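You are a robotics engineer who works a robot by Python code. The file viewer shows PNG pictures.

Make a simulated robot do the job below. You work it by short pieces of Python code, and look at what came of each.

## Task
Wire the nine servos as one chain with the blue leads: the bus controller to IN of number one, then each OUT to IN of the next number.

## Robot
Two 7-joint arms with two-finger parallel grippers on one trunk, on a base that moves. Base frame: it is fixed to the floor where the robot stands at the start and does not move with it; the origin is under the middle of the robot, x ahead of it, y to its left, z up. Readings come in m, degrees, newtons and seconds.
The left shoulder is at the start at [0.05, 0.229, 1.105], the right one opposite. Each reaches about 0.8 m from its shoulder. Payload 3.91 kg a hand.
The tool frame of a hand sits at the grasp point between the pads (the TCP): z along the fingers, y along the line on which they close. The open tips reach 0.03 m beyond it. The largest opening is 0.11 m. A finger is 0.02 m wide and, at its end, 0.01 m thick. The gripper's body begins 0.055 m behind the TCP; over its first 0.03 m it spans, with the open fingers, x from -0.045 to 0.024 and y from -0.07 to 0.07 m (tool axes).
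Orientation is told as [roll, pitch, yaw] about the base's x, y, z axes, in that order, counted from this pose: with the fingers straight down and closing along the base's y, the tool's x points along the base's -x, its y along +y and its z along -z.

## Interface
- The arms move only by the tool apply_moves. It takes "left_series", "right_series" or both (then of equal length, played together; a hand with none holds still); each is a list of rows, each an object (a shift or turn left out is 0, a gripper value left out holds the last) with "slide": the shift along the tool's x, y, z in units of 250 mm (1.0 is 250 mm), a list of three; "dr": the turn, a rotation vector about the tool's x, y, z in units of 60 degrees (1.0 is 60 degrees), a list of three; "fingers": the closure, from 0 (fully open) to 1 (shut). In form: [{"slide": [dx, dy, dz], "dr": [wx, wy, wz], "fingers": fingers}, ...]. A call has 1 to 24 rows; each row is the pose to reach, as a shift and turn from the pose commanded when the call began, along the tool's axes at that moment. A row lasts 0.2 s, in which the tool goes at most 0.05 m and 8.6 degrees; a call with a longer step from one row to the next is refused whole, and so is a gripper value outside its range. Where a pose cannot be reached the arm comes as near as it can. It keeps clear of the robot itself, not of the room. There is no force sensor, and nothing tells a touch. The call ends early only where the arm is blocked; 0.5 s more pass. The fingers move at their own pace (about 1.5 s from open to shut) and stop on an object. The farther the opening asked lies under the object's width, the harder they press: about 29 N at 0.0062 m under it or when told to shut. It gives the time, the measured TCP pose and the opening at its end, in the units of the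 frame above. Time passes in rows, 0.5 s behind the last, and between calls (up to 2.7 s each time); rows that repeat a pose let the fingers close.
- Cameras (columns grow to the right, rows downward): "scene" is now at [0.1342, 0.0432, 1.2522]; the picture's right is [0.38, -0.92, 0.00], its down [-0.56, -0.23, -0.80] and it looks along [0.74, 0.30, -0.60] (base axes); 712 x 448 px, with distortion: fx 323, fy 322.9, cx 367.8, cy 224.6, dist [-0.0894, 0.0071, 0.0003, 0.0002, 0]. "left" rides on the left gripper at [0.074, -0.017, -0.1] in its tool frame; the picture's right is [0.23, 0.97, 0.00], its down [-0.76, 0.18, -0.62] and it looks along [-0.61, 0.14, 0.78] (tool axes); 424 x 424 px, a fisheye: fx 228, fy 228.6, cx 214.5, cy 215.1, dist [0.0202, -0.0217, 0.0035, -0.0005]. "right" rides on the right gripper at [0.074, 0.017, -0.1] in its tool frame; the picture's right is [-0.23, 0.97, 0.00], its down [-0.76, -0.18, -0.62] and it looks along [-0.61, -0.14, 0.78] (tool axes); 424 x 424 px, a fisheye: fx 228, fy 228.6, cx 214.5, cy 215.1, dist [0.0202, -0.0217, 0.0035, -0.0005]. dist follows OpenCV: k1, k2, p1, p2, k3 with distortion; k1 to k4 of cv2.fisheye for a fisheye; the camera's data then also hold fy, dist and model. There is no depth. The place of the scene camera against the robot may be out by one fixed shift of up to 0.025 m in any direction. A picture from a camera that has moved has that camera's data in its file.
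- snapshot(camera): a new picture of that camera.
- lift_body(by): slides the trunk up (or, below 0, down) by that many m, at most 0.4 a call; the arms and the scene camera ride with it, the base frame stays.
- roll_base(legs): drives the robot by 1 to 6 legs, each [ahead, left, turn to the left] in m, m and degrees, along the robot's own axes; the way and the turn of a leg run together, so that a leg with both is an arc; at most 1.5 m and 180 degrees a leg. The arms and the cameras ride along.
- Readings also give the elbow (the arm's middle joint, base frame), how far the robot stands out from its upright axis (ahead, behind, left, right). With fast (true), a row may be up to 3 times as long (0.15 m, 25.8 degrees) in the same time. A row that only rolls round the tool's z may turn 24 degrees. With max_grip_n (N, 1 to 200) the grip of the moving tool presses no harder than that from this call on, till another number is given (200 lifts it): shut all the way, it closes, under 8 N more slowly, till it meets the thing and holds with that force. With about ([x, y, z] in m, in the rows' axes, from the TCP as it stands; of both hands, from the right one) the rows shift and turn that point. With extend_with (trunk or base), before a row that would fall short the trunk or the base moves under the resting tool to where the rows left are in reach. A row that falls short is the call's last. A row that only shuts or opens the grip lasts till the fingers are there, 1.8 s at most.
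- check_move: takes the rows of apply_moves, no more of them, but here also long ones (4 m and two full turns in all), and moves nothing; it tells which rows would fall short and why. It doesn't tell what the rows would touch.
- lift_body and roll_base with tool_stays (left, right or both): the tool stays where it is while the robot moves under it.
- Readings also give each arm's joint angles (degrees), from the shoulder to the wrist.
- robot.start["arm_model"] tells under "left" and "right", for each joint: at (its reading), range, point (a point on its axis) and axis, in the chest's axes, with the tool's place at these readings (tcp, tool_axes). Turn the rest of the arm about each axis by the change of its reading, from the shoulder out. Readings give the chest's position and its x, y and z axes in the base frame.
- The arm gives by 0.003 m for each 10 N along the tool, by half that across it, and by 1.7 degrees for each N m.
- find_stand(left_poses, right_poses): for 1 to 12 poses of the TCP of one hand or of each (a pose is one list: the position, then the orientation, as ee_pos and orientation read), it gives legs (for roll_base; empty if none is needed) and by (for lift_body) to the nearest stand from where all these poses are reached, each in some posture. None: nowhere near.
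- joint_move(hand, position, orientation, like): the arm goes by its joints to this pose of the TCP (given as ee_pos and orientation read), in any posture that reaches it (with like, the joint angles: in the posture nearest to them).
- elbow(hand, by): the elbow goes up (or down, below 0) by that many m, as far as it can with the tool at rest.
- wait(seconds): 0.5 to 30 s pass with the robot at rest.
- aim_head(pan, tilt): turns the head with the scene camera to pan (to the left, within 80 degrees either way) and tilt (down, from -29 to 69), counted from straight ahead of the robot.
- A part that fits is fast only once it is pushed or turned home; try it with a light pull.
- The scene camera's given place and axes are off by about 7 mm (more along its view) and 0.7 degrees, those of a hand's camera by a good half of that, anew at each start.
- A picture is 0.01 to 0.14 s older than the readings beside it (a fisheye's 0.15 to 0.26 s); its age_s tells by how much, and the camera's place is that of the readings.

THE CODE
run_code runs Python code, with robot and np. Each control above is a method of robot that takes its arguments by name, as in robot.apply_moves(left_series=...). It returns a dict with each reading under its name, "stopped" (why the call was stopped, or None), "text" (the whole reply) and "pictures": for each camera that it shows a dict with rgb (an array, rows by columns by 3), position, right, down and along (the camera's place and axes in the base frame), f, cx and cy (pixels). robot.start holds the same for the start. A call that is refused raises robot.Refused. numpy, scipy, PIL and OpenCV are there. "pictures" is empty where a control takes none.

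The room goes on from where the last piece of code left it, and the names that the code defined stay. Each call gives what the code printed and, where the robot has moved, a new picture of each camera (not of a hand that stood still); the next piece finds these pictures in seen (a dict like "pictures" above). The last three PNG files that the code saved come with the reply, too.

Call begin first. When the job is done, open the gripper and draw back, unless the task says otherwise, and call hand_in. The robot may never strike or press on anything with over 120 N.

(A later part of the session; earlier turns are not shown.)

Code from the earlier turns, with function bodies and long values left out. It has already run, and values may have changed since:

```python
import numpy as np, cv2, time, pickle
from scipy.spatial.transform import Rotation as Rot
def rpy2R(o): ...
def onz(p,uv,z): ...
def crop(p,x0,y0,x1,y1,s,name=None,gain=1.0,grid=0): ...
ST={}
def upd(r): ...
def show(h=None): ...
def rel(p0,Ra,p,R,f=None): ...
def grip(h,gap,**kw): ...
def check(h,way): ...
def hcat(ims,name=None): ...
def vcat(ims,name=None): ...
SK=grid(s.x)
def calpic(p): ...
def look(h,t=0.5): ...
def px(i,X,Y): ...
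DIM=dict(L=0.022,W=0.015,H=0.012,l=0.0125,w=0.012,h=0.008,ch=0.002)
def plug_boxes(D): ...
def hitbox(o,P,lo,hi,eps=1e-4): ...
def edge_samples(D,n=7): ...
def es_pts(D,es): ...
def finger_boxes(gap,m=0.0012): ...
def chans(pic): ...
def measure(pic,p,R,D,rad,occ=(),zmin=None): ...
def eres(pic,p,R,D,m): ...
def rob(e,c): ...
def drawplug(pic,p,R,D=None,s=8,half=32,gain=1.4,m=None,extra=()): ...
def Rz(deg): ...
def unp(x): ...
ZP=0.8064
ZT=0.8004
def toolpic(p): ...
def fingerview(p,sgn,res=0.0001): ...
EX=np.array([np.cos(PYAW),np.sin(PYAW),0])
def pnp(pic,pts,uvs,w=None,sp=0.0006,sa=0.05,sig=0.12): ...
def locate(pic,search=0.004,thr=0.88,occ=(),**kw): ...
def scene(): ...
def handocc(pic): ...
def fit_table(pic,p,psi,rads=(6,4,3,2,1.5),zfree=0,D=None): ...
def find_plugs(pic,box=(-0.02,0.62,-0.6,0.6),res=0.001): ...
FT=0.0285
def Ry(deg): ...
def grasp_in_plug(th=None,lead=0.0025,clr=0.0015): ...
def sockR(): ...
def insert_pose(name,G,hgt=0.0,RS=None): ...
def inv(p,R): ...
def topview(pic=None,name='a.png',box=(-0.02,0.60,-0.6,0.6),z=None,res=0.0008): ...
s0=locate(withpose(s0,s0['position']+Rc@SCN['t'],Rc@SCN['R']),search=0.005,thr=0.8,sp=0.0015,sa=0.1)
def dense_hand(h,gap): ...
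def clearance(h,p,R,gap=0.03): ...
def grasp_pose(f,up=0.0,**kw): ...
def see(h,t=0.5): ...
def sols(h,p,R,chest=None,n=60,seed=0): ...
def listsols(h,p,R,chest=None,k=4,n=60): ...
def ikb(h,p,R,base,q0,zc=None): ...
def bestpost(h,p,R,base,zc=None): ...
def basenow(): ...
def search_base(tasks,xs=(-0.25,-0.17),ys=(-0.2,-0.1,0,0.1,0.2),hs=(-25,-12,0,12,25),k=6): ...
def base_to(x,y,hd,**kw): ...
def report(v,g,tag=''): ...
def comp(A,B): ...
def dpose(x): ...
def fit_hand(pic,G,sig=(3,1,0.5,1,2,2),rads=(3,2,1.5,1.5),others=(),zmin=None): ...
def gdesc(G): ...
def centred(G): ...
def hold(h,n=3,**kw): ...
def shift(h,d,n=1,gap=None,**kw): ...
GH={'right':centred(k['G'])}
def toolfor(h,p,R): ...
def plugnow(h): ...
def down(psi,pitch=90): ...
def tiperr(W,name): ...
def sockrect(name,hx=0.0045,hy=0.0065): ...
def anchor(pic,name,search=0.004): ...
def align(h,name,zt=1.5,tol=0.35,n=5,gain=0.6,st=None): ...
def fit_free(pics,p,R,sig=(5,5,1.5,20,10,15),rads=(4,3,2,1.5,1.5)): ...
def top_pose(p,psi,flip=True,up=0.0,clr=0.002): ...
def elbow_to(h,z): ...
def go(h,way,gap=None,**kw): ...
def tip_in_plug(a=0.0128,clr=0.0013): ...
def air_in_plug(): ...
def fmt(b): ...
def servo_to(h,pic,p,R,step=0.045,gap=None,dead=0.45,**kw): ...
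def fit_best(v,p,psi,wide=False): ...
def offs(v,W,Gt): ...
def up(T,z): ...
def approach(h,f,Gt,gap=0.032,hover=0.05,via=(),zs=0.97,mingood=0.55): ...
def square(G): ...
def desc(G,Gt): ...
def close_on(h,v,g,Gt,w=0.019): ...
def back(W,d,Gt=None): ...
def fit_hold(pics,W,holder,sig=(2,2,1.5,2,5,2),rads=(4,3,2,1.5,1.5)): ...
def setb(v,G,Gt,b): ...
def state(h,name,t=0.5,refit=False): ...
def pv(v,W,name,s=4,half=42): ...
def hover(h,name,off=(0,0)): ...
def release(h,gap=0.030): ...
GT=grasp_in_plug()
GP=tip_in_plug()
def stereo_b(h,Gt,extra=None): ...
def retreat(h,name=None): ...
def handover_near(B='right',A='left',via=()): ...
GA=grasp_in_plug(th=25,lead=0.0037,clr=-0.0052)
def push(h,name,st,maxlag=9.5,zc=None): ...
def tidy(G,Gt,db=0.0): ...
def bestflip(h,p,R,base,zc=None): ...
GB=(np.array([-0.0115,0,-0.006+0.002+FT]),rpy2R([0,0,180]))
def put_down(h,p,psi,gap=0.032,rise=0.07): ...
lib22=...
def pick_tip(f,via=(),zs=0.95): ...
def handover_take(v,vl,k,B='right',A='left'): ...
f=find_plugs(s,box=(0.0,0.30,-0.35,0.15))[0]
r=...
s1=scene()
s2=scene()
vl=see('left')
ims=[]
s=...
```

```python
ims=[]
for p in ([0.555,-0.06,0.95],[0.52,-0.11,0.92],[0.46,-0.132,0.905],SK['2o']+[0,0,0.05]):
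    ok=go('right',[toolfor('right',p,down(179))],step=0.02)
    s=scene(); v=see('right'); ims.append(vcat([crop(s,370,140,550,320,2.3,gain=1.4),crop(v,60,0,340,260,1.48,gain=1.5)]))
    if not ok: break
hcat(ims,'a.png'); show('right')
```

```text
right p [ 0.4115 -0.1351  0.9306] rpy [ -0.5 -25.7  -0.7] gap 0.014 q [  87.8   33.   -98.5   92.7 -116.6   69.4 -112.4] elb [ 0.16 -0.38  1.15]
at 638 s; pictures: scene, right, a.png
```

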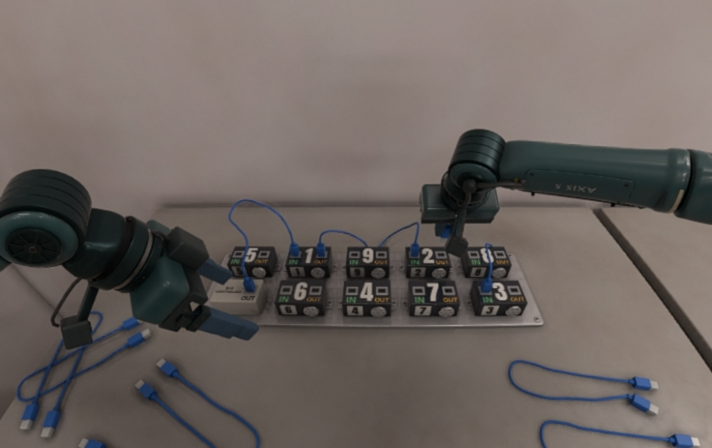

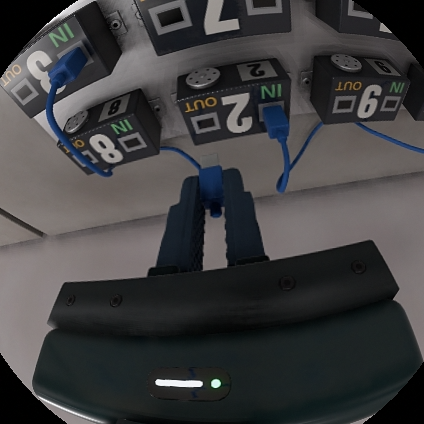

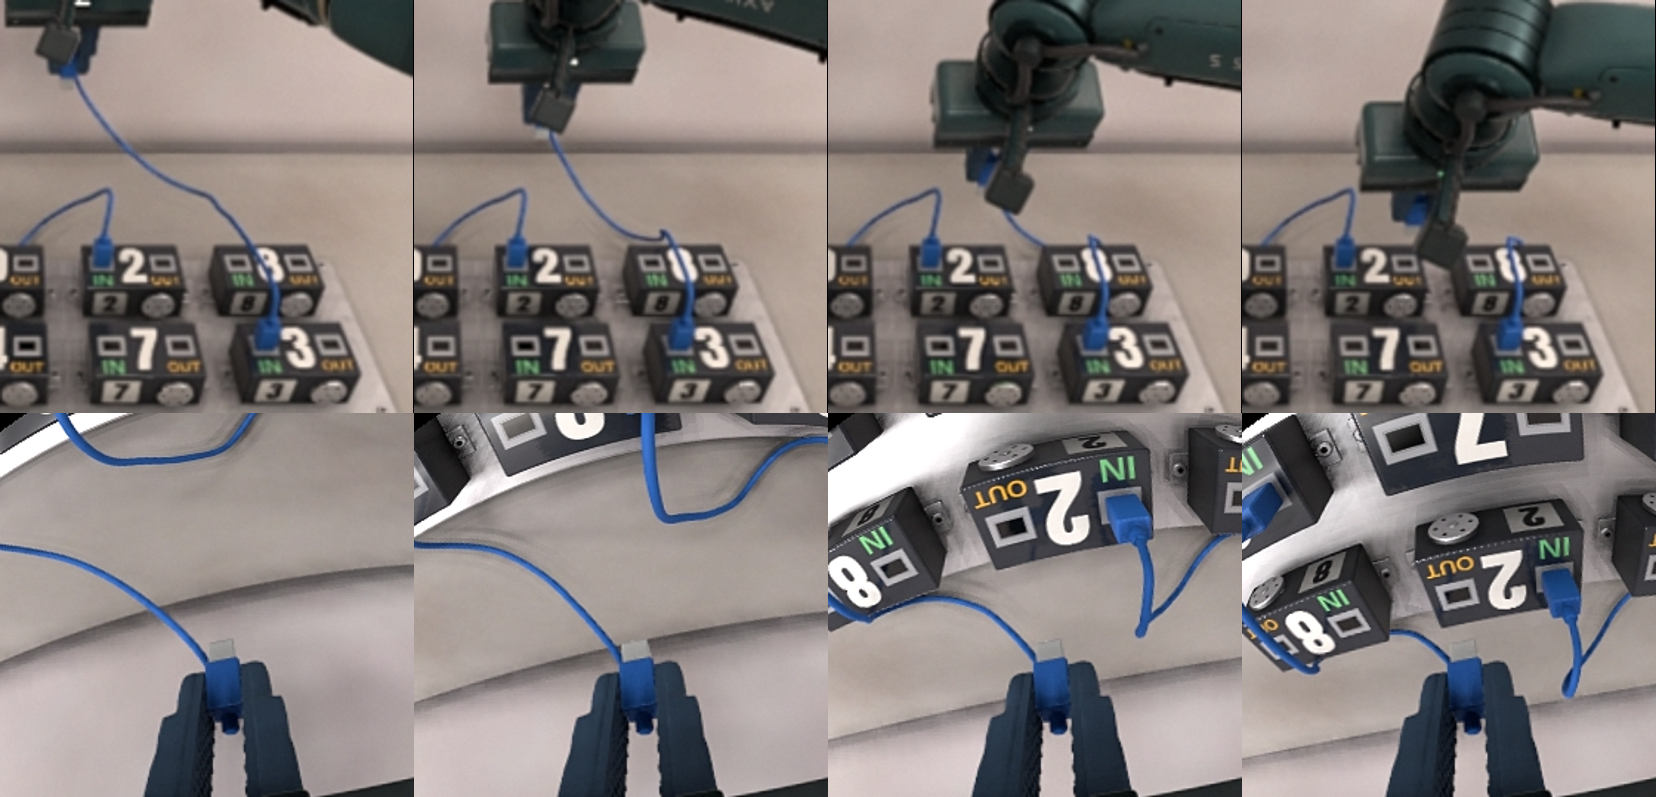

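```python
def finish(name,park=([0.20,-0.25,1.03],[0,-10,-20]),box=(0.0,0.30,-0.6,0.6)):
    st=hover('right',name)
    if not st: return None
    if np.abs(st[2][:2]).max()>0.9 or st[0]['loc']<4: pv(*st[:2],name,s=8).save('a.png'); print('NOT ALIGNED'); return None
    ok=push('right',name,st); print(name,'seated',ok)
    if ok:
        v=retreat('right'); I1=crop(v,130,110,300,280,3,gain=1.8)
        shift('right',-EX*0.06+[0,0,0.035],3); s0=scene()
        if park: go('right',[park])
        s=scene(); hcat([I1,crop(s,170,150,600,400,2.3,gain=1.4)],'b.png')
        for f in find_plugs(s,box=box): print(f['p'],round(f['psi'],1),round(f['good'],2))
    return ok
finish('2o',park=([0.22,-0.33,1.03],[0,-10,-20]))
```

```text
loc 15 tip [ 0.47 -0.4  12.33] [-0.32  0.09  0.2 ] gap 0.014  slip -0.03 good 0.63
  loc 15 tip [-0.5  -0.54  3.54] [-0.28  0.06  0.22] gap 0.014  slip -0.04 good 0.67
  loc 15 tip [ 0.57 -0.68  2.6 ] [-0.32  0.08  0.2 ] gap 0.014 
  loc 14 tip [0.53 0.45 2.57] [-0.31  0.04  0.21] gap 0.014 
  loc 15 tip [-0.08  0.11 -3.28] [-0.53 -0.03  0.13] gap 0.014  slip -0.03 good 0.55
  loc 15 tip [-0.11  0.05 -6.66] [-0.43  0.04  0.18] gap 0.014  slip -0.05 good 0.64
  loc 15 tip [-0.08  0.1  -7.97] [-0.51 -0.13  0.16] gap 0.014  slip -0.04 good 0.61
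  loc 15 tip [ -0.06   0.11 -10.85] [-0.6 -0.1  0.1] gap 0.014  slip -0.02 good 0.70
  loc 14 tip [ -0.05   0.1  -12.8 ] [-0.58 -0.17  0.1 ] gap 0.014  slip 0.20 good 0.55
  loc 14 tip [ -0.04   0.12 -12.85] [-0.44 -0.25  0.15] gap 0.014  slip 0.18 good 0.55
lag 9.0 depth -13.03 home True
  loc 13 tip [ -0.11   0.08 -12.77] [-0.42  0.27  0.15] gap 0.014  slip 0.16 good 0.60
holds under a light pull True
2o seated True
[0.284  0.4503 0.8064] 126.0 0.51
[0.2656 0.4042 0.8064] 312.6 0.83
[0.2125 0.3364 0.8064] 62.4 0.96
[0.1754 0.356  0.8064] 61.7 0.96
[ 0.1679 -0.4278  0.8064] 254.2 0.74
[ 0.1351 -0.4066  0.8064] 229.5 0.85
[0.1092 0.5265 0.8064] 197.4 0.74
[0.1033 0.4814 0.8064] 194.1 0.74
[ 0.0805 -0.4424  0.8064] 256.2 0.78
at 661 s; pictures: scene, right, a.png, b.png
```

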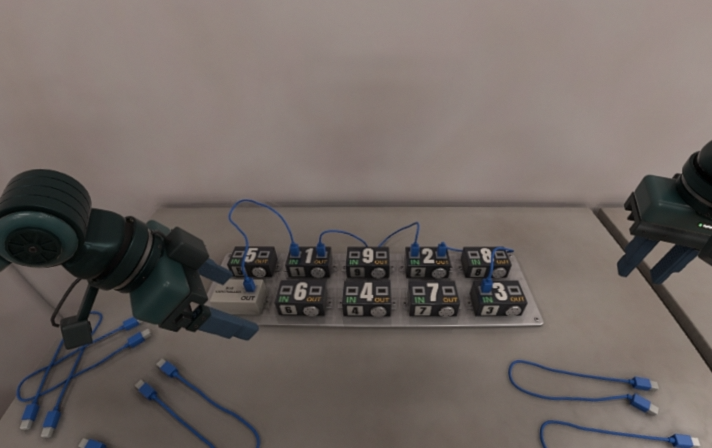

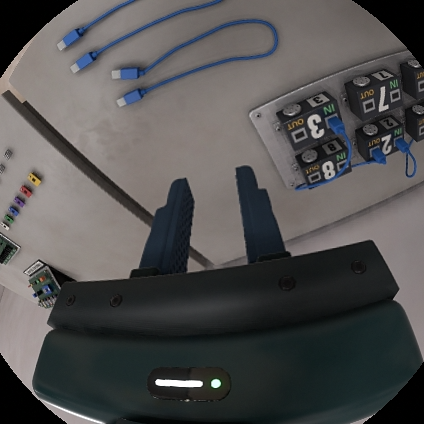

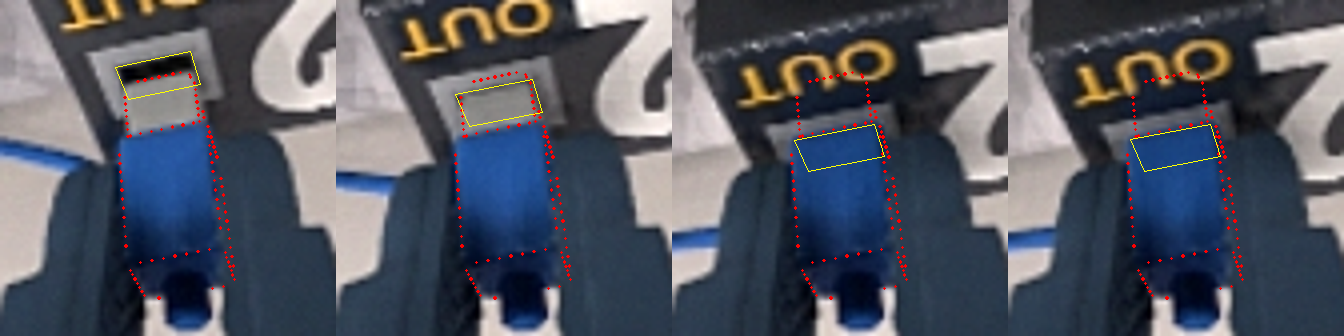

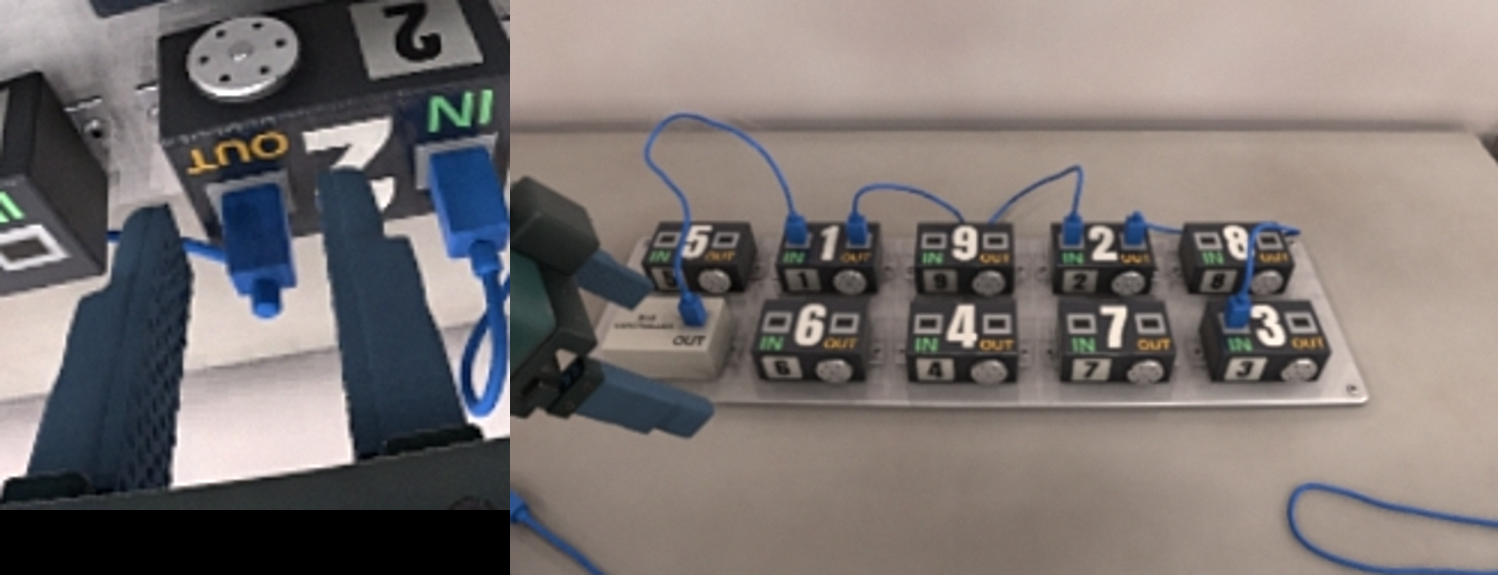

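```python
def trace_len(pic,pts,z=0.803):
    from scipy.interpolate import splprep,splev
    W=onz(pic,np.array(pts,float),z); t,u=splprep(W[:,:2].T,s=0,k=2); q=np.array(splev(np.linspace(0,1,400),t)).T; return np.linalg.norm(np.diff(q,axis=0),axis=1).sum()
print('H',trace_len(s0,[(604,286),(560,276),(520,265),(500,262),(493,270),(503,279),(540,292),(606,306)]))
print('I',trace_len(s0,[(638,331),(580,324),(535,316),(521,321),(526,335),(570,347),(647,356)]))
print('E',trace_len(s0,[(418,346),(470,353),(520,356),(545,365),(552,381),(540,393),(490,386),(415,373)]))
print('C',trace_len(s0,[(196,283),(230,304),(258,316),(269,332),(252,348),(215,326),(177,300)]))
print('D',trace_len(s0,[(130,342),(180,352),(220,357),(233,372),(213,392),(165,381),(110,366)]))
print('A',trace_len(s0,[(82,314),(100,284),(120,256),(120,241),(100,248),(80,276),(63,309)]))
print('B',trace_len(s0,[(145,251),(100,273),(55,292),(47,305),(60,307),(110,284),(150,263)]))
for base in ((-0.21,-0.1,0),(-0.25,-0.05,0)):
  for q7 in (150,-170):
    print(base,ikb('right',*comp((np.array([0.168,-0.428,ZP]),Rz(254)),GB),base,[75,55,-90,100,-100,80,q7]))
    print(base,ikb('right',*comp((np.array([0.0805,-0.4424,ZP]),Rz(256)),GB),base,[75,55,-90,100,-100,80,q7]))
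```

```text
H 0.4058298291119862
I 0.3971972661658259
E 0.4001229006649514
C 0.4021625905500087
D 0.4037106587038838
A 0.3964768812282563
B 0.40218208581231724
(-0.21, -0.1, 0) (array([  69.1139,   68.712 ,  -93.0908,  112.6228, -106.2446,   72.3648,  152.6587]), np.float64(9.311908345852493e-07), array([-0.0379, -0.6106,  1.1171]))
(-0.21, -0.1, 0) (array([  65.5235,   82.4444,  -96.5016,  128.601 , -112.8623,   68.5609,  154.7321]), np.float64(1.8050179363427872e-06), array([-0.1059, -0.6337,  1.1377]))
(-0.21, -0.1, 0) (array([ 108.504 ,   53.447 , -147.    ,  120.7822, -116.4647,   52.1662, -172.    ]), np.float64(0.050352659348724654), array([ 0.0287, -0.5716,  1.2103]))
(-0.21, -0.1, 0) (array([ 105.4401,   66.0858, -147.    ,  133.7348, -126.2432,   61.8658, -172.    ]), np.float64(0.04822786134797323), array([-0.0248, -0.608 ,  1.1848]))
(-0.25, -0.05, 0) (array([  70.0923,   68.2635,  -91.611 ,  100.3676, -101.2888,   71.6755,  140.039 ]), np.float64(2.150796457432629e-06), array([-0.0748, -0.5596,  1.1189]))
(-0.25, -0.05, 0) (array([  67.1949,   82.7684,  -94.4355,  117.1118, -105.7491,   67.5098,  141.6106]), np.float64(1.1167144576962916e-06), array([-0.1464, -0.5841,  1.1406]))
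(-0.25, -0.05, 0) (array([ 107.2292,   55.4244, -147.    ,  114.0021, -120.7554,   50.6185, -172.    ]), np.float64(0.07675603712218519), array([-0.0184, -0.5281,  1.2036]))
(-0.25, -0.05, 0) (array([ 105.3616,   66.7603, -147.    ,  126.504 , -128.754 ,   60.516 , -172.    ]), np.float64(0.07654772324075361), array([-0.068 , -0.5596,  1.1837]))
at 661 s; pictures: none, as the robot has not moved
```

```python
go('left',[([0.20,0.36,1.05],[0,0,-45])],gap=0.032)
base_to(-0.25,-0.05,0)
f=dict(p=np.array([0.1679,-0.4278,ZP]),psi=254.)
pv_=[0.16,-0.42,1.0]
r=approach('right',f,GB,zs=0.95,via=[(pv_,rpy2R([0,0,-110])),(pv_,rpy2R([0,0,-200]))]); show('right')
if r:
    v,g=r; v,k=close_on('right',v,g,GB); drawplug(v,*k['W'],half=40,s=6).save('b.png')
    ims=[]
    for p,psi in (([0.175,-0.42,0.85],-100),([0.21,-0.34,0.93],-45),([0.22,-0.22,0.96],20),([0.21,-0.08,0.91],75),([0.205,0.04,0.85],90)):
        ok=go('right',[toolfor('right',p,down(psi,0))],step=0.02,astep=6)
        s=scene(); ims.append(crop(s,280,230,680,448,1.0,gain=1.4))
        if not ok: break
    vcat([hcat(ims[:3]),hcat(ims[3:])],'a.png'); show('right')
```

```text
base [-0.2506 -0.0504  0.2727] 1.1645
hover 0 [ 0.1676 -0.4272  0.8064] 253.7 0.82
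 at 0.014 0 [ 0.1668 -0.4266  0.8064] 252.8 0.77 [-0.1 -1.2 15.6 -0.  -0.1  0.9]
 at 0.0 0 [ 0.1671 -0.4263  0.8064] 252.7 0.74 [ 1.6  0.3 -0.7 -0.1 -0.1  0. ]
 again 0.77 [-0.6  0.7 -0.3 -0.1  0.1 -0.3]
right p [ 0.1713 -0.4154  0.831 ] rpy [ 0.1  0.  72.7] gap 0.0317 q [  71.4   68.5  -92.9  100.7 -100.7   71.5  141.6] elb [-0.07 -0.56  1.12]
closed gap 0.0139 in hand [ 0.5  -0.09  0.31  0.38  1.05  0.46] 0.73
right p [0.2055 0.0298 0.8741] rpy [  0.1   1.2 -90.9] gap 0.0139 q [ 78.4  -0.9 -93.9  71.7 -99.7  81.9 -15.2] elb [ 0.1  -0.25  1.1 ]
at 690 s; pictures: scene, right, left, b.png, a.png
```

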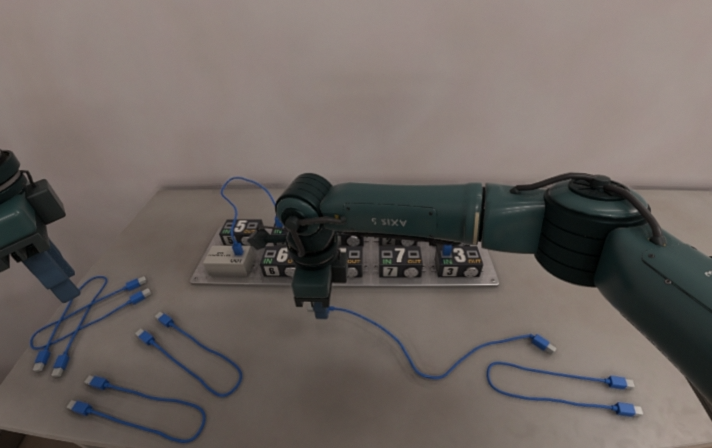

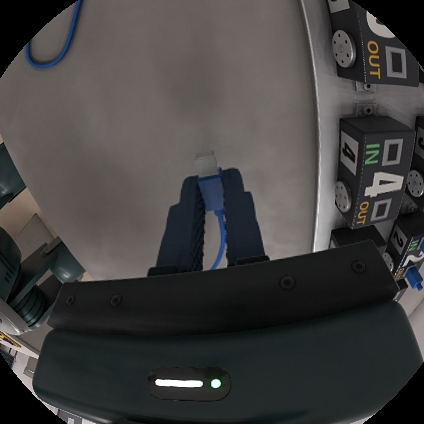

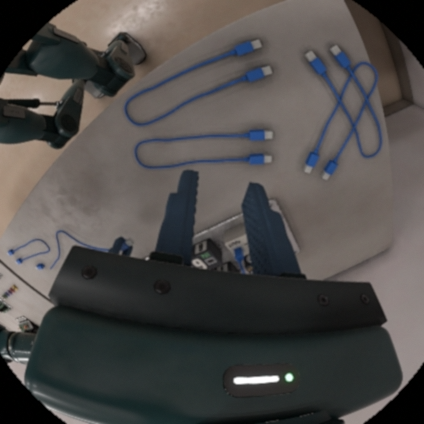

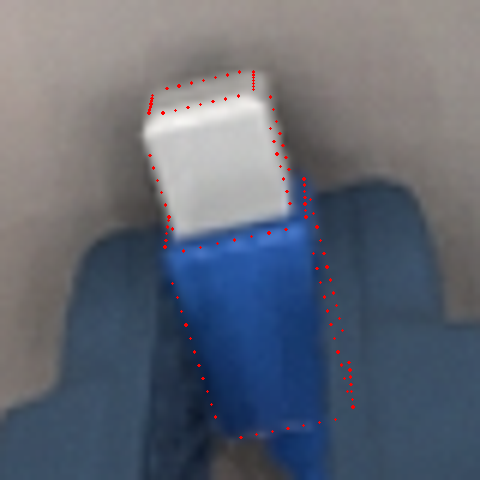

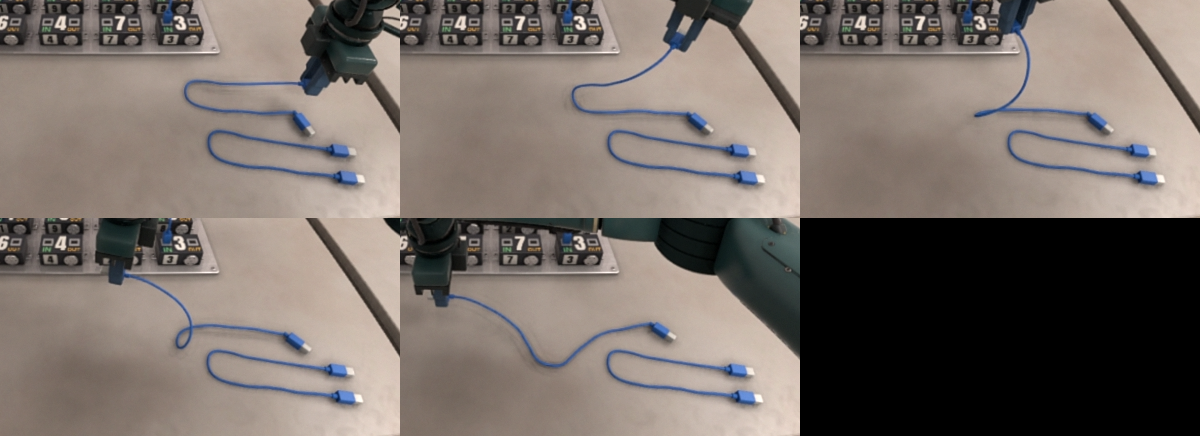

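```python
base_to(-0.23,0.08,0,tool_stays='right')
ok=go('right',[toolfor('right',[0.21,0.20,0.835],down(90,0)),toolfor('right',[0.205,0.13,0.822],down(88,0))],step=0.02)
if ok: put_down('right',[0.205,0.13],88)
go('right',[([0.17,-0.10,1.02],[0,10,-80])])
s=scene(); crop(s,250,240,660,448,3,'a.png',gain=1.4)
for f in find_plugs(s,box=(0.05,0.3,-0.35,0.25)): print(f['p'],round(f['psi'],1),round(f['good'],2))
```

```text
base [-0.231   0.0791  0.2782] 1.1687
[0.2103 0.1297 0.8064] 77.6 0.8
[ 0.1924 -0.2202  0.8064] 269.4 0.55
at 702 s; pictures: scene, right, left, a.png
```

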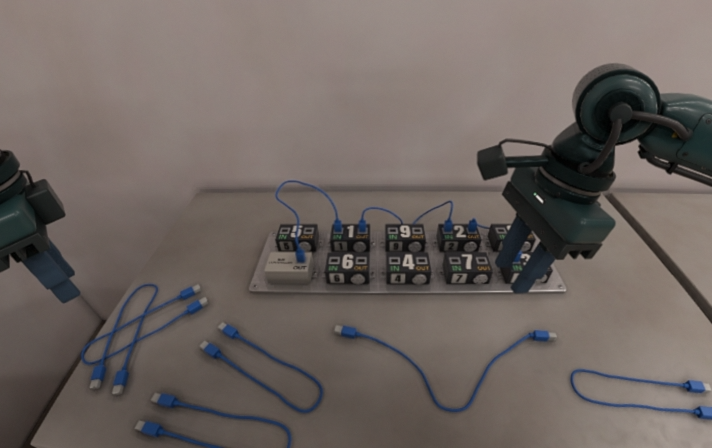

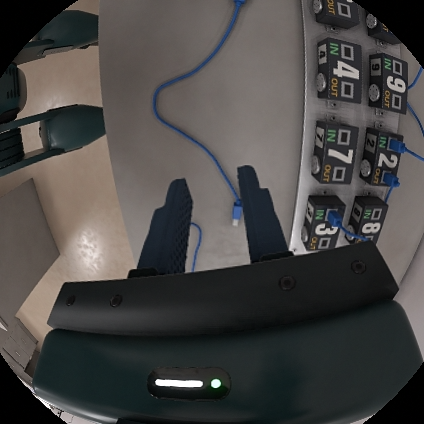

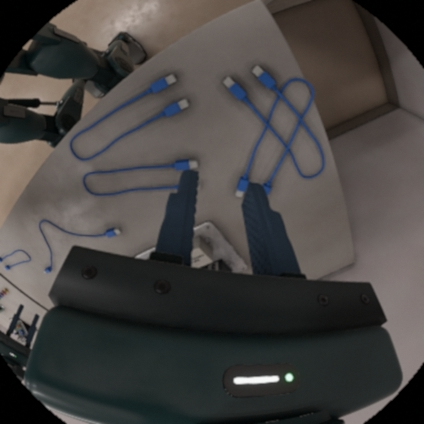

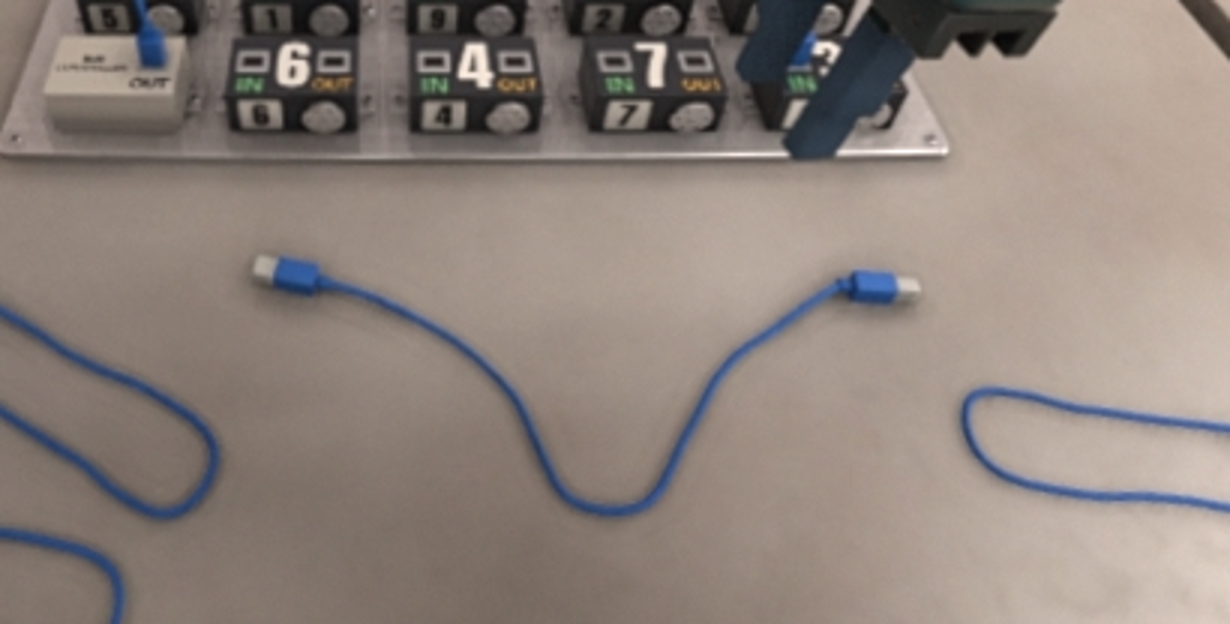

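```python
def pick_tilt(f,via=(),zs=0.95):
    T=comp((np.array([f['p'][0],f['p'][1],ZP]),Rz(f['psi'])),GT); print(clearance('right',*T),fmt(bestpost('right',*T,basenow())))
    r=approach('right',f,GT,zs=zs,via=via)
    if not r: return None
    v,g=r; I1=drawplug(v,g['p'],g['R'],half=40,s=6)
    v,k=close_on('right',v,g,GT); hcat([I1,drawplug(v,*k['W'],half=40,s=6,m=k['m'])],'c.png')
    if not 0.0128<ST['right']['gap']<0.0148: print('ODD GAP'); return None
    GH['right']=tidy(GH['right'],GT,0.5); return g
base_to(-0.23,0.21,0)
g=pick_tilt(dict(p=[0.2103,0.1297],psi=77.6))
if g:
    go('right',[toolfor('right',g['p']+[0,0,0.05],g['R']),toolfor('right',[0.21,0.08,0.92],down(110,40)),toolfor('right',[0.24,0.05,0.92],down(150,80))],step=0.03)
    base_to(-0.20,0.08,0,tool_stays='right')
    go('right',[toolfor('right',SK['4i']+[-0.03,0,0.07],sockR()),toolfor('right',SK['4i']+[0,0,0.045],sockR())],step=0.025); show('right')
    v=see('right')
```

```text
base [-0.2304  0.2111  0.3616] 1.1671
[0.0015 0.0129 0.1222] (36, [37, 52, -67, 99, -65, 34, -72])
hover 15 [0.21   0.1304 0.8064] 75.1 0.89
 at 0.014 10 [0.21   0.1305 0.8064] 75.0 0.91 [-0.7 -0.4 14.2 -0.1  0.1  0.4]
 at 0.0 6 [0.21   0.1304 0.8064] 75.1 0.9 [-0.2 -0.4  0.2 -0.1  0.1  0.3]
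closed gap 0.0141 in hand [ 0.19 -0.23 -0.14  0.02  0.4  -0.26] 0.91
base [-0.1994  0.0788  0.4491] 1.1686
right p [0.3172 0.0333 0.9227] rpy [  0.  -29.3  -1.1] gap 0.0141 q [  87.    22.5 -100.9   99.9 -124.8   75.1  -93.4] elb [ 0.15 -0.24  1.15]
at 722 s; pictures: scene, right, left, c.png
```

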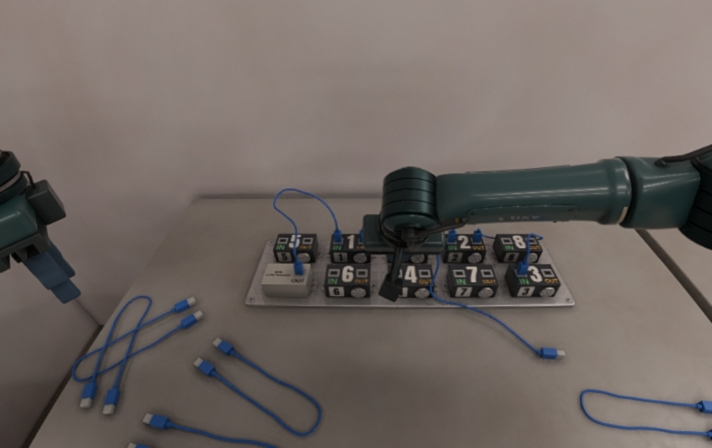

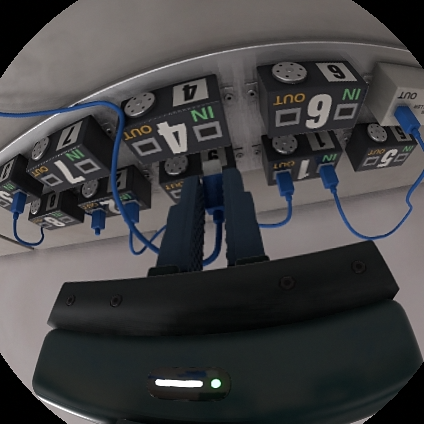

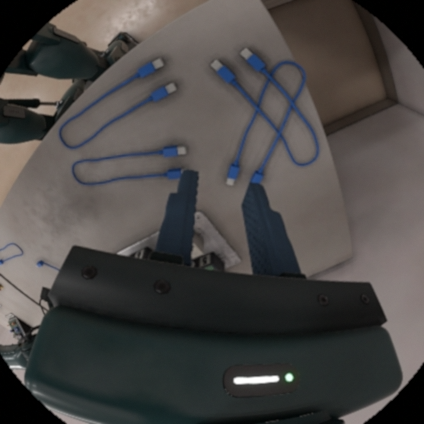

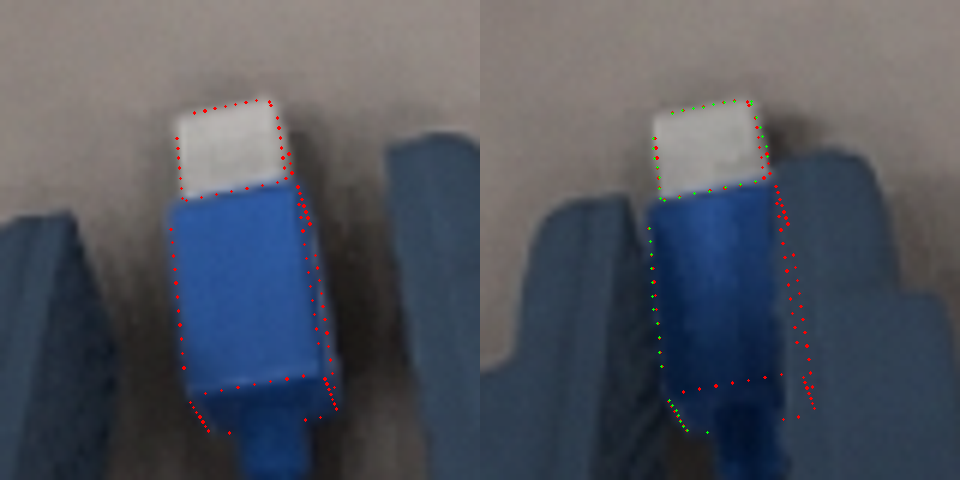

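```python
ok=finish('4i',park=([0.20,-0.19,1.0],[0,0,-20]),box=(0.05,0.3,-0.35,0.2))
if ok:
    upd(robot.lift_body(by=-0.04))
    go('right',[([0.24,-0.21,0.89],[0,0,-10])],gap=0.08)
    v=see('right'); s=scene()
    DS=dict(DIM); DS.update(W=DIM['H'],H=DIM['W'],w=DIM['h'],h=DIM['w'])
    f=find_plugs(s,box=(0.05,0.3,-0.35,0.0))[0]
    a=fit_table(v,f['p'],f['psi']); b=fit_table(v,f['p']+[0,0,0.0013],f['psi'],D=DS); print('flat',a['p'],a['psi'],a['good'],'side',b['p'],b['psi'],b['good'])
    hcat([drawplug(v,a['p'],a['R']),drawplug(v,b['p'],b['R'],D=DS)],'c.png')
```

```text
loc 26 tip [-0.56 -0.18 12.49] [-0.03  0.24  0.03] gap 0.0141  slip 0.28 good 0.56
  loc 24 tip [0.68 0.21 3.13] [-0.04  0.24  0.05] gap 0.0141  slip 0.27 good 0.64
  loc 23 tip [-0.28  0.13  2.19] [-0.03  0.26  0.03] gap 0.0141 
  loc 20 tip [ 0.31 -0.26 -3.35] [0.01 0.05 0.01] gap 0.0141  slip 0.28 good 0.58
  loc 19 tip [ 0.31 -0.12 -6.94] [-0.01 -0.09 -0.01] gap 0.0141  slip 0.34 good 0.52
  loc 19 tip [ 0.36  0.15 -8.6 ] [-0.06 -0.41 -0.05] gap 0.0141  slip 0.33 good 0.47
  loc 19 tip [  0.3    0.03 -11.82] [ 0.12 -0.28  0.07] gap 0.0141  slip 0.27 good 0.50
  loc 20 tip [  0.3    0.   -12.64] [ 0.12 -0.4   0.08] gap 0.0141  slip 0.40 good 0.42
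  loc 21 tip [  0.3    0.01 -12.72] [ 0.08 -0.6   0.04] gap 0.0141  slip 0.44 good 0.42
lag 8.5 depth -13.16 home True
  loc 20 tip [  0.15  -0.02 -12.61] [-0.01  0.41  0.08] gap 0.0141  slip 0.35 good 0.42
holds under a light pull True
4i seated True
[ 0.1922 -0.22    0.8064] 269.3 0.53
flat [ 0.1917 -0.2196  0.8064] 263.16588304525806 0.6666666666666666 side [ 0.19   -0.2187  0.8077] 260.42998116163443 0.8615384615384616
at 745 s; pictures: scene, right, left, a.png, b.png, c.png
```

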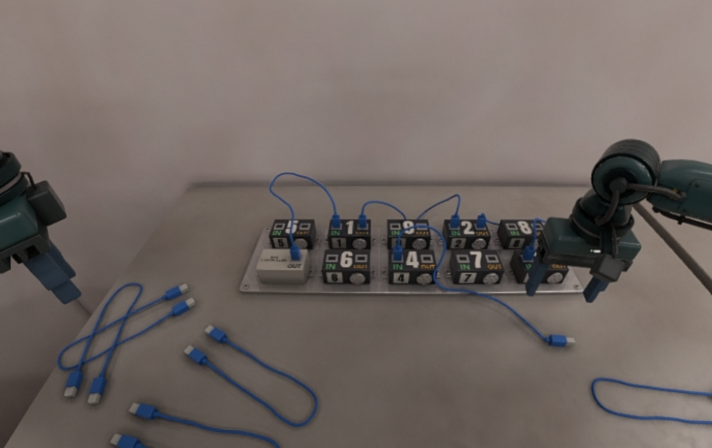

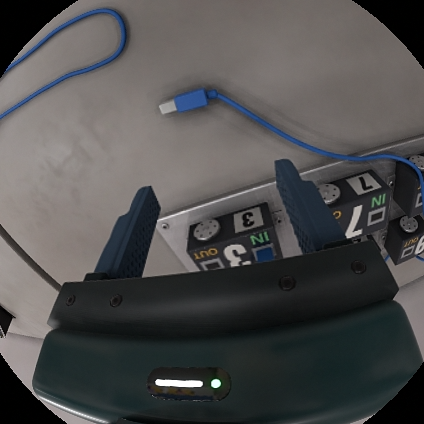

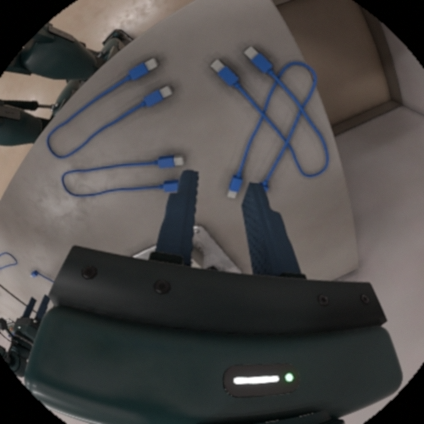

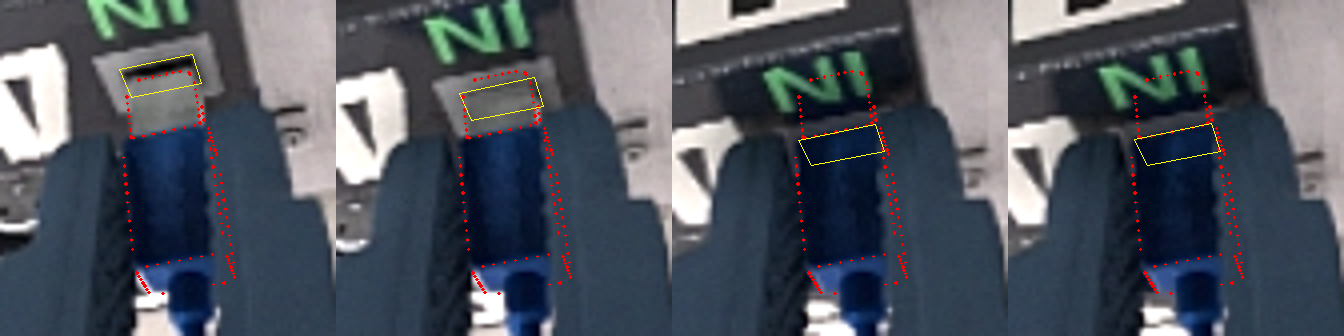

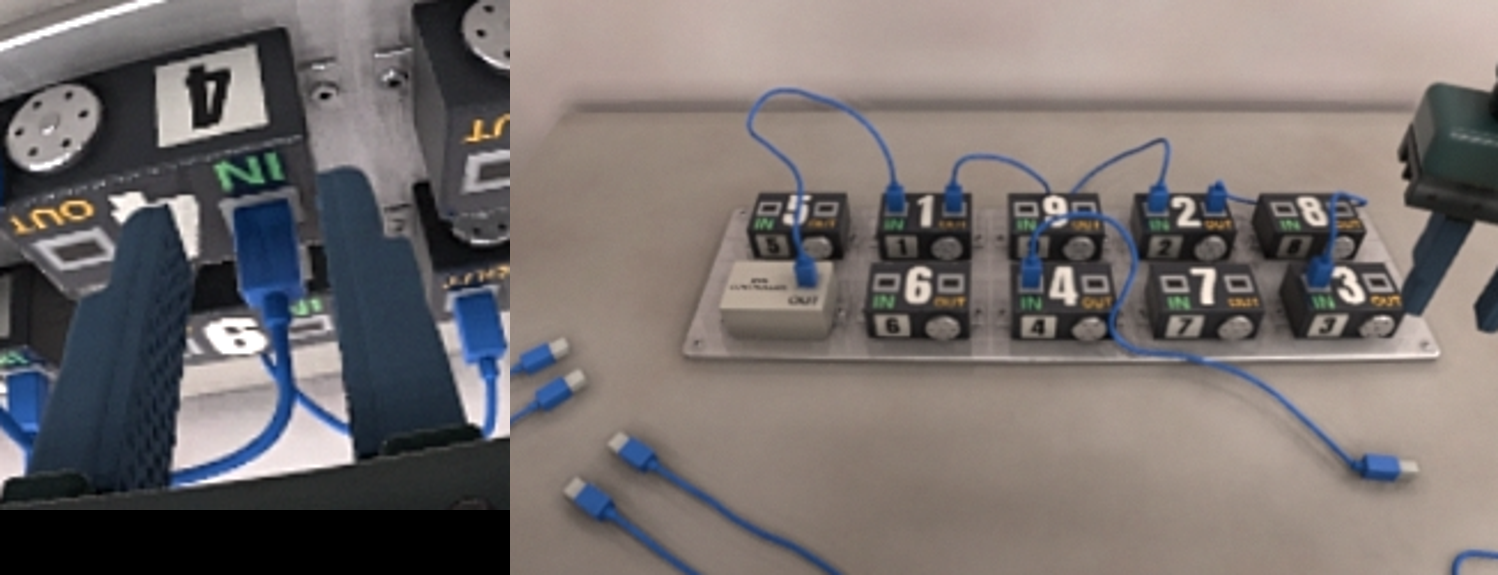

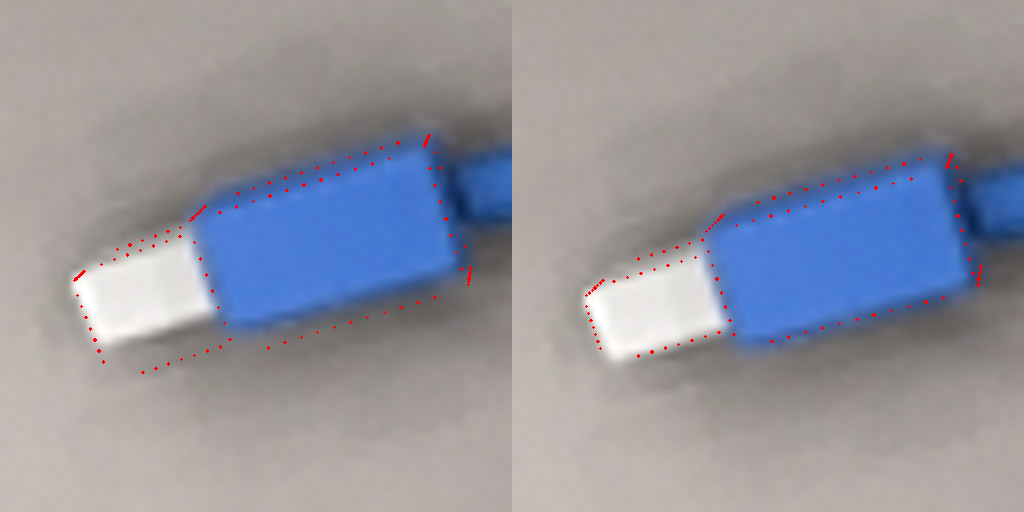

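```python
lib23=r'''
def Rx(deg): return Rot.from_euler('x',deg,degrees=True).as_matrix()
class sidemode:
    def __enter__(s):
        global ZP; s.k=dict(DIM); s.z=ZP; DIM.update(DS); ZP=ZP+0.0013
    def __exit__(s,*a):
        global ZP; DIM.update(s.k); ZP=s.z
def lying(v,f):
    a=fit_best(v,f['p'],f['psi'],True)
    with sidemode(): b=fit_best(v,f['p'],f['psi'],True)
    print('flat',a['p'],round(a['psi'],1),round(a['good'],2),'| side',b['p'],round(b['psi'],1),round(b['good'],2))
    hcat([drawplug(v,a['p'],a['R'],s=6),drawplug(v,b['p'],b['R'],D=DS,s=6)],'c.png'); return a,b
'''
open('lib23.py','w').write(lib23); exec(lib23)
GS=(np.array([-0.0115,0,-0.0075+0.004+FT]),rpy2R([0,0,0]))
with sidemode():
    r=approach('right',b,GS,zs=0.93)
    if r: v,g=r; v,k=close_on('right',v,g,GS,0.016)
if r:
    pt=np.array([0.17,-0.14,0.0])
    Tl=toolfor('right',pt+[0,0,ZT+0.021],Rz(180)@Rx(-52)); print(Tl[1][:,2],clearance('right',*Tl,gap=0.022))
    ok=go('right',[toolfor('right',g['p']+[0,0,0.03],g['R']),toolfor('right',pt+[0,0,0.85],Rz(180))],step=0.025); show('right')
    print(check('right',[up(Tl,0.03),Tl]))
```

```text
hover 5 [ 0.1894 -0.2185  0.8077] 261.8 0.89
 at 0.014 0 [ 0.1893 -0.2202  0.8077] 261.4 0.88 [-0.9 -0.8 15.3 -0.2  0.   0.3]
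 at 0.0 0 [ 0.1889 -0.2204  0.8077] 261.4 0.88 [-0.1  0.4 -0.4 -0.2 -0.   0.3]
closed gap 0.0118 in hand [ 0.16 -0.13  0.43  0.02  0.52  0.35] 0.96
[-0.0091  0.7882 -0.6153] [0.0001 0.0104 0.0375]
right p [ 0.1812 -0.1398  0.8743] rpy [  0.3  -0.6 179.7] gap 0.0118 q [ 82.4  57.3 -94.1 120.7 -98.6  83.6  64.8] elb [ 0.04 -0.4   1.1 ]
every row is in reach
at 757 s; pictures: scene, right
```

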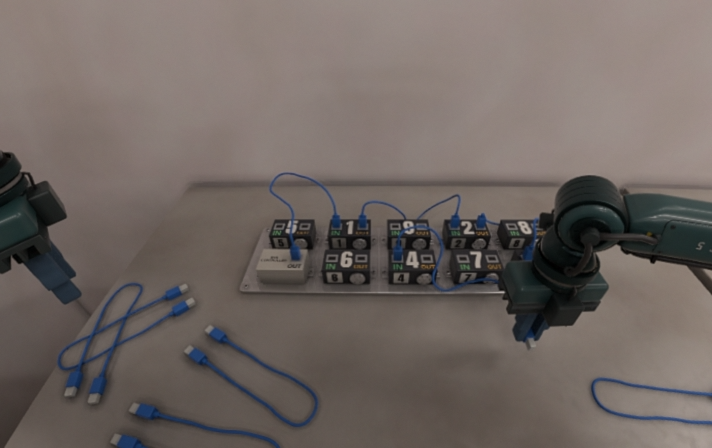

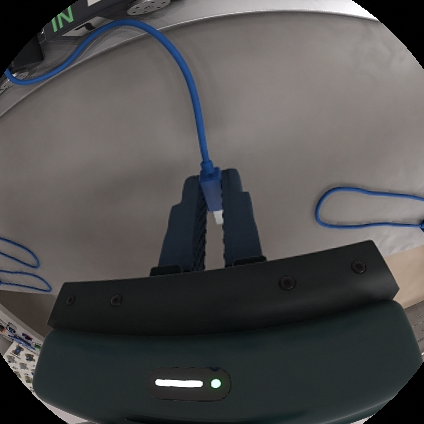

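```python
Tl=up(Tl,0.002)
ok=go('right',[up(Tl,0.03),up(Tl,0.008)],step=0.02)
if ok:
    v=see('right'); servo_to('right',v,*Tl,step=0.004)
    grip('right',0.021); shift('right',-Tl[1][:,2]*0.03+[0,0,0.004],5); shift('right',[0,0,0.05],2)
    go('right',[([0.20,-0.16,0.92],[0,0,-100])],gap=0.08)
    v=see('right'); s=scene(); f=find_plugs(s,box=(0.05,0.3,-0.3,0.0))[0]; print(f['p'],f['psi'],f['good']); a,b=lying(v,f)
```

```text
[ 0.1547 -0.1588  0.8064] 183.12039136724493 0.4772727272727273
flat [ 0.1521 -0.1577  0.8064] 183.2 0.5 | side [ 0.1535 -0.1584  0.8077] 185.0 0.7
at 768 s; pictures: scene, right, c.png
```

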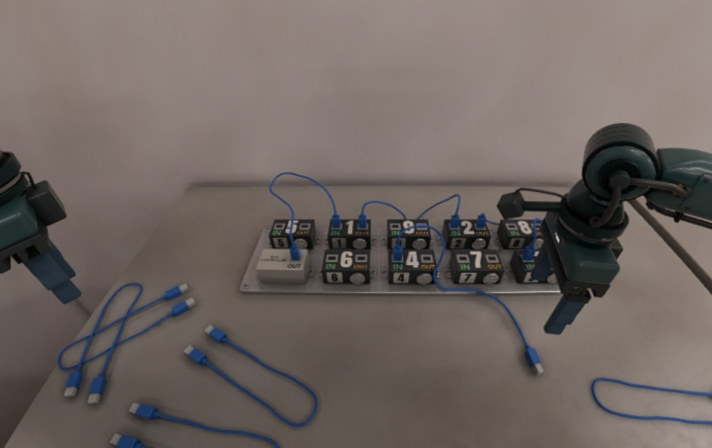

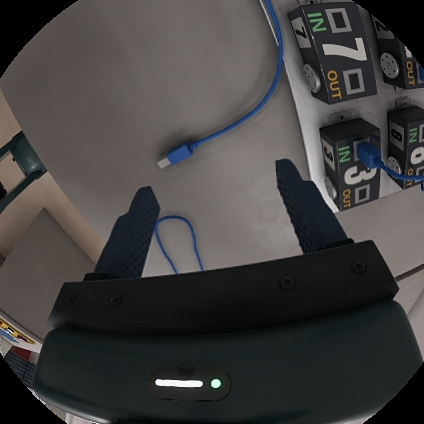

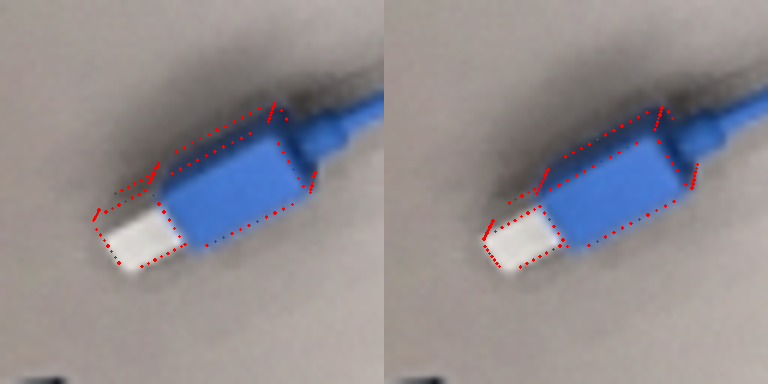

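```python
def topple(h,b,side=1,yaw_flip=False):
    """push the upper edge of a plug that lies on its narrow side towards side*its left"""
    d=b['R'][:,1]*side; c=b['p']-b['R'][:,0]*0.0115; yaw=np.degrees(np.arctan2(d[1],d[0]))+(0 if yaw_flip else 180); R=rpy2R([0,0,yaw])
    T=lambda s,z:(np.r_[(c-d*(0.006+0.0098-s))[:2],ZT+z+FT],R)
    if not go(h,[T(-0.006,0.06),T(-0.006,0.025)],gap=0.002): return
    v=see(h); servo_to(h,v,*T(-0.003,0.0115),step=0.006)
    v=see(h); print('start',(v['Tp']-T(-0.003,0.0115)[0])*1e3)
    rows=[rel(v['Tp'],v['TR'],T(s,z)[0],v['TR']) for s,z in ((-0.001,0.0115),(0.001,0.0122),(0.003,0.0138),(0.005,0.015),(0.007,0.016),(0.009,0.0165),(0.011,0.017),(0.013,0.017),(0.015,0.017),(0.017,0.017),(0.017,0.03),(0.0,0.06))]
    upd(robot.apply_moves(**{h+'_series':rows})); grip(h,0.08)
topple('right',b,side=-1)
v=see('right'); f=dict(p=b['p']-b['R'][:,1]*0.013,psi=b['psi']); ff=find_plugs(v,box=(0.10,0.22,-0.22,-0.08)); print([(x['p'],x['psi']) for x in ff]); a,b=lying(v,ff[0] if ff else f)
```

```text
start [-0.6958 -0.2876  1.4004]
[(array([ 0.1451, -0.1731,  0.8064]), np.float64(200.08473572361885))]
flat [ 0.1451 -0.1731  0.8064] 200.1 0.69 | side [ 0.1452 -0.1709  0.8077] 193.8 0.48
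at 776 s; pictures: scene, right, c.png
```

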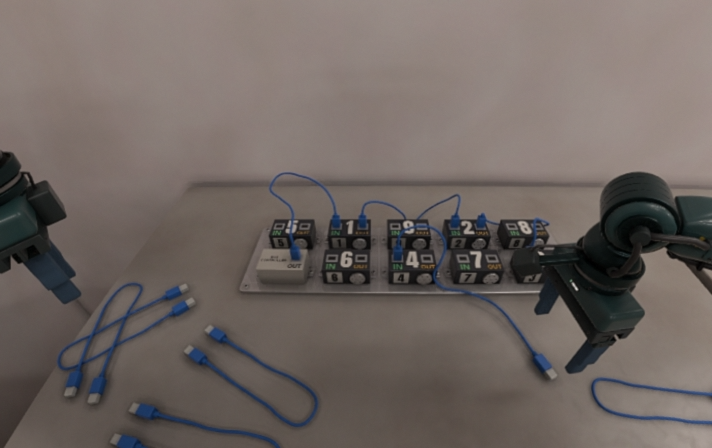

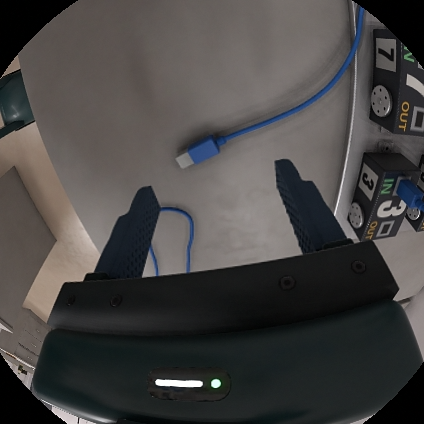

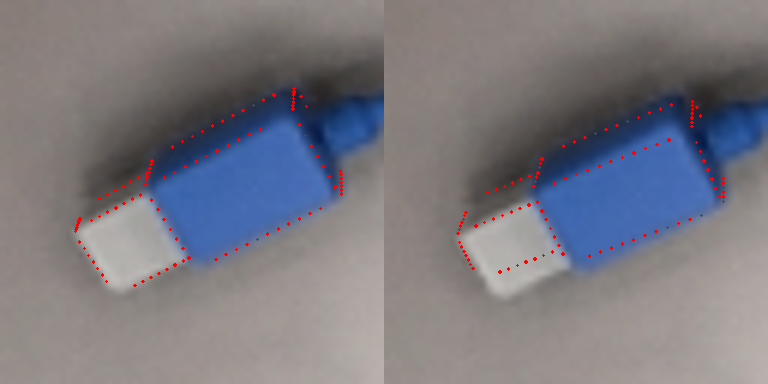

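```python
go('right',[([0.20,-0.26,1.0],[0,0,-70])],gap=0.034)
base_to(-0.21,-0.10,0)
go('right',[([0.22,-0.40,1.03],[0,0,-60])])
def swap(f,H,via,park):
    r=pick_tip(f,via=via)
    if not r: return False
    g,I=r
    if not go('left',[toolfor('left',g['p']+[0,0,0.04],g['R'])]+[toolfor('left',*x) for x in H],step=0.03): return False
    r=handover_near()
    if not r: return False
    I2=handover_take(*r)
    if not I2: return False
    go('left',[park]); vcat([I,I2],'a.png'); return True
ok=swap(a,[([0.19,-0.14,0.90],down(125,25))],[([0.17,0.0,1.0],rpy2R([0,0,0]))],([0.18,0.18,1.03],[0,0,-40])); print(ok)
```

```text
base [-0.2113 -0.0996  0.3546] 1.1292
posture (25, [72, 2, -92, 95, 72, -89, 114])
hover 0 [ 0.1448 -0.1731  0.8064] 200.8 0.78
 at 0.014 0 [ 0.145  -0.1731  0.8064] 199.9 0.77 [-0.4 -0.7 15.5  0.3  0.1  0.8]
 at 0.0 0 [ 0.145  -0.1729  0.8064] 199.9 0.76 [ 1.3  0.   0.4 -0.2 -0.2 -0. ]
 again 0.67 [ 0.2  0.5  0.5 -0.3 -0.2  0.2]
closed gap 0.011 in hand [-0.27 -0.39 -0.36  0.03  0.2  -0.  ] 0.83
 hand-over [ 0.8   0.64  0.59 -0.96  0.47  0.65] 0.98 [-26.5  -0.4  44.7   1.1  -0.4  -0.7]
 hand-over [ 1.05  0.69  0.31 -0.02  0.76  0.76] 1.0 [-7.5  0.1 18.3 -1.4 -0.6 -0.1]
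 hand-over [ 1.53  1.16 -0.21  1.8  -0.16  1.18] 0.85 [ 0.   0.3  2.1 -1.7  1.2 -0.4]
 hand-over [ 1.45  0.97 -0.06  0.67 -0.27  1.01] 0.87 [ 0.2 -0.8  0.1 -0.5  1.3 -0.2]
prior [-0.    0.    0.65  0.   -1.27  0.  ]
mono [-0.11  0.34  0.79 -0.06 -1.38  0.18] 0.57
with left [-1.18  0.13  2.46 -0.02 -3.86  0.54] 0.51
set [-0.85  0.19  2.06 -0.04 -3.86  0.6 ] 0.5348837209302325
True
at 812 s; pictures: scene, right, left, a.png
```

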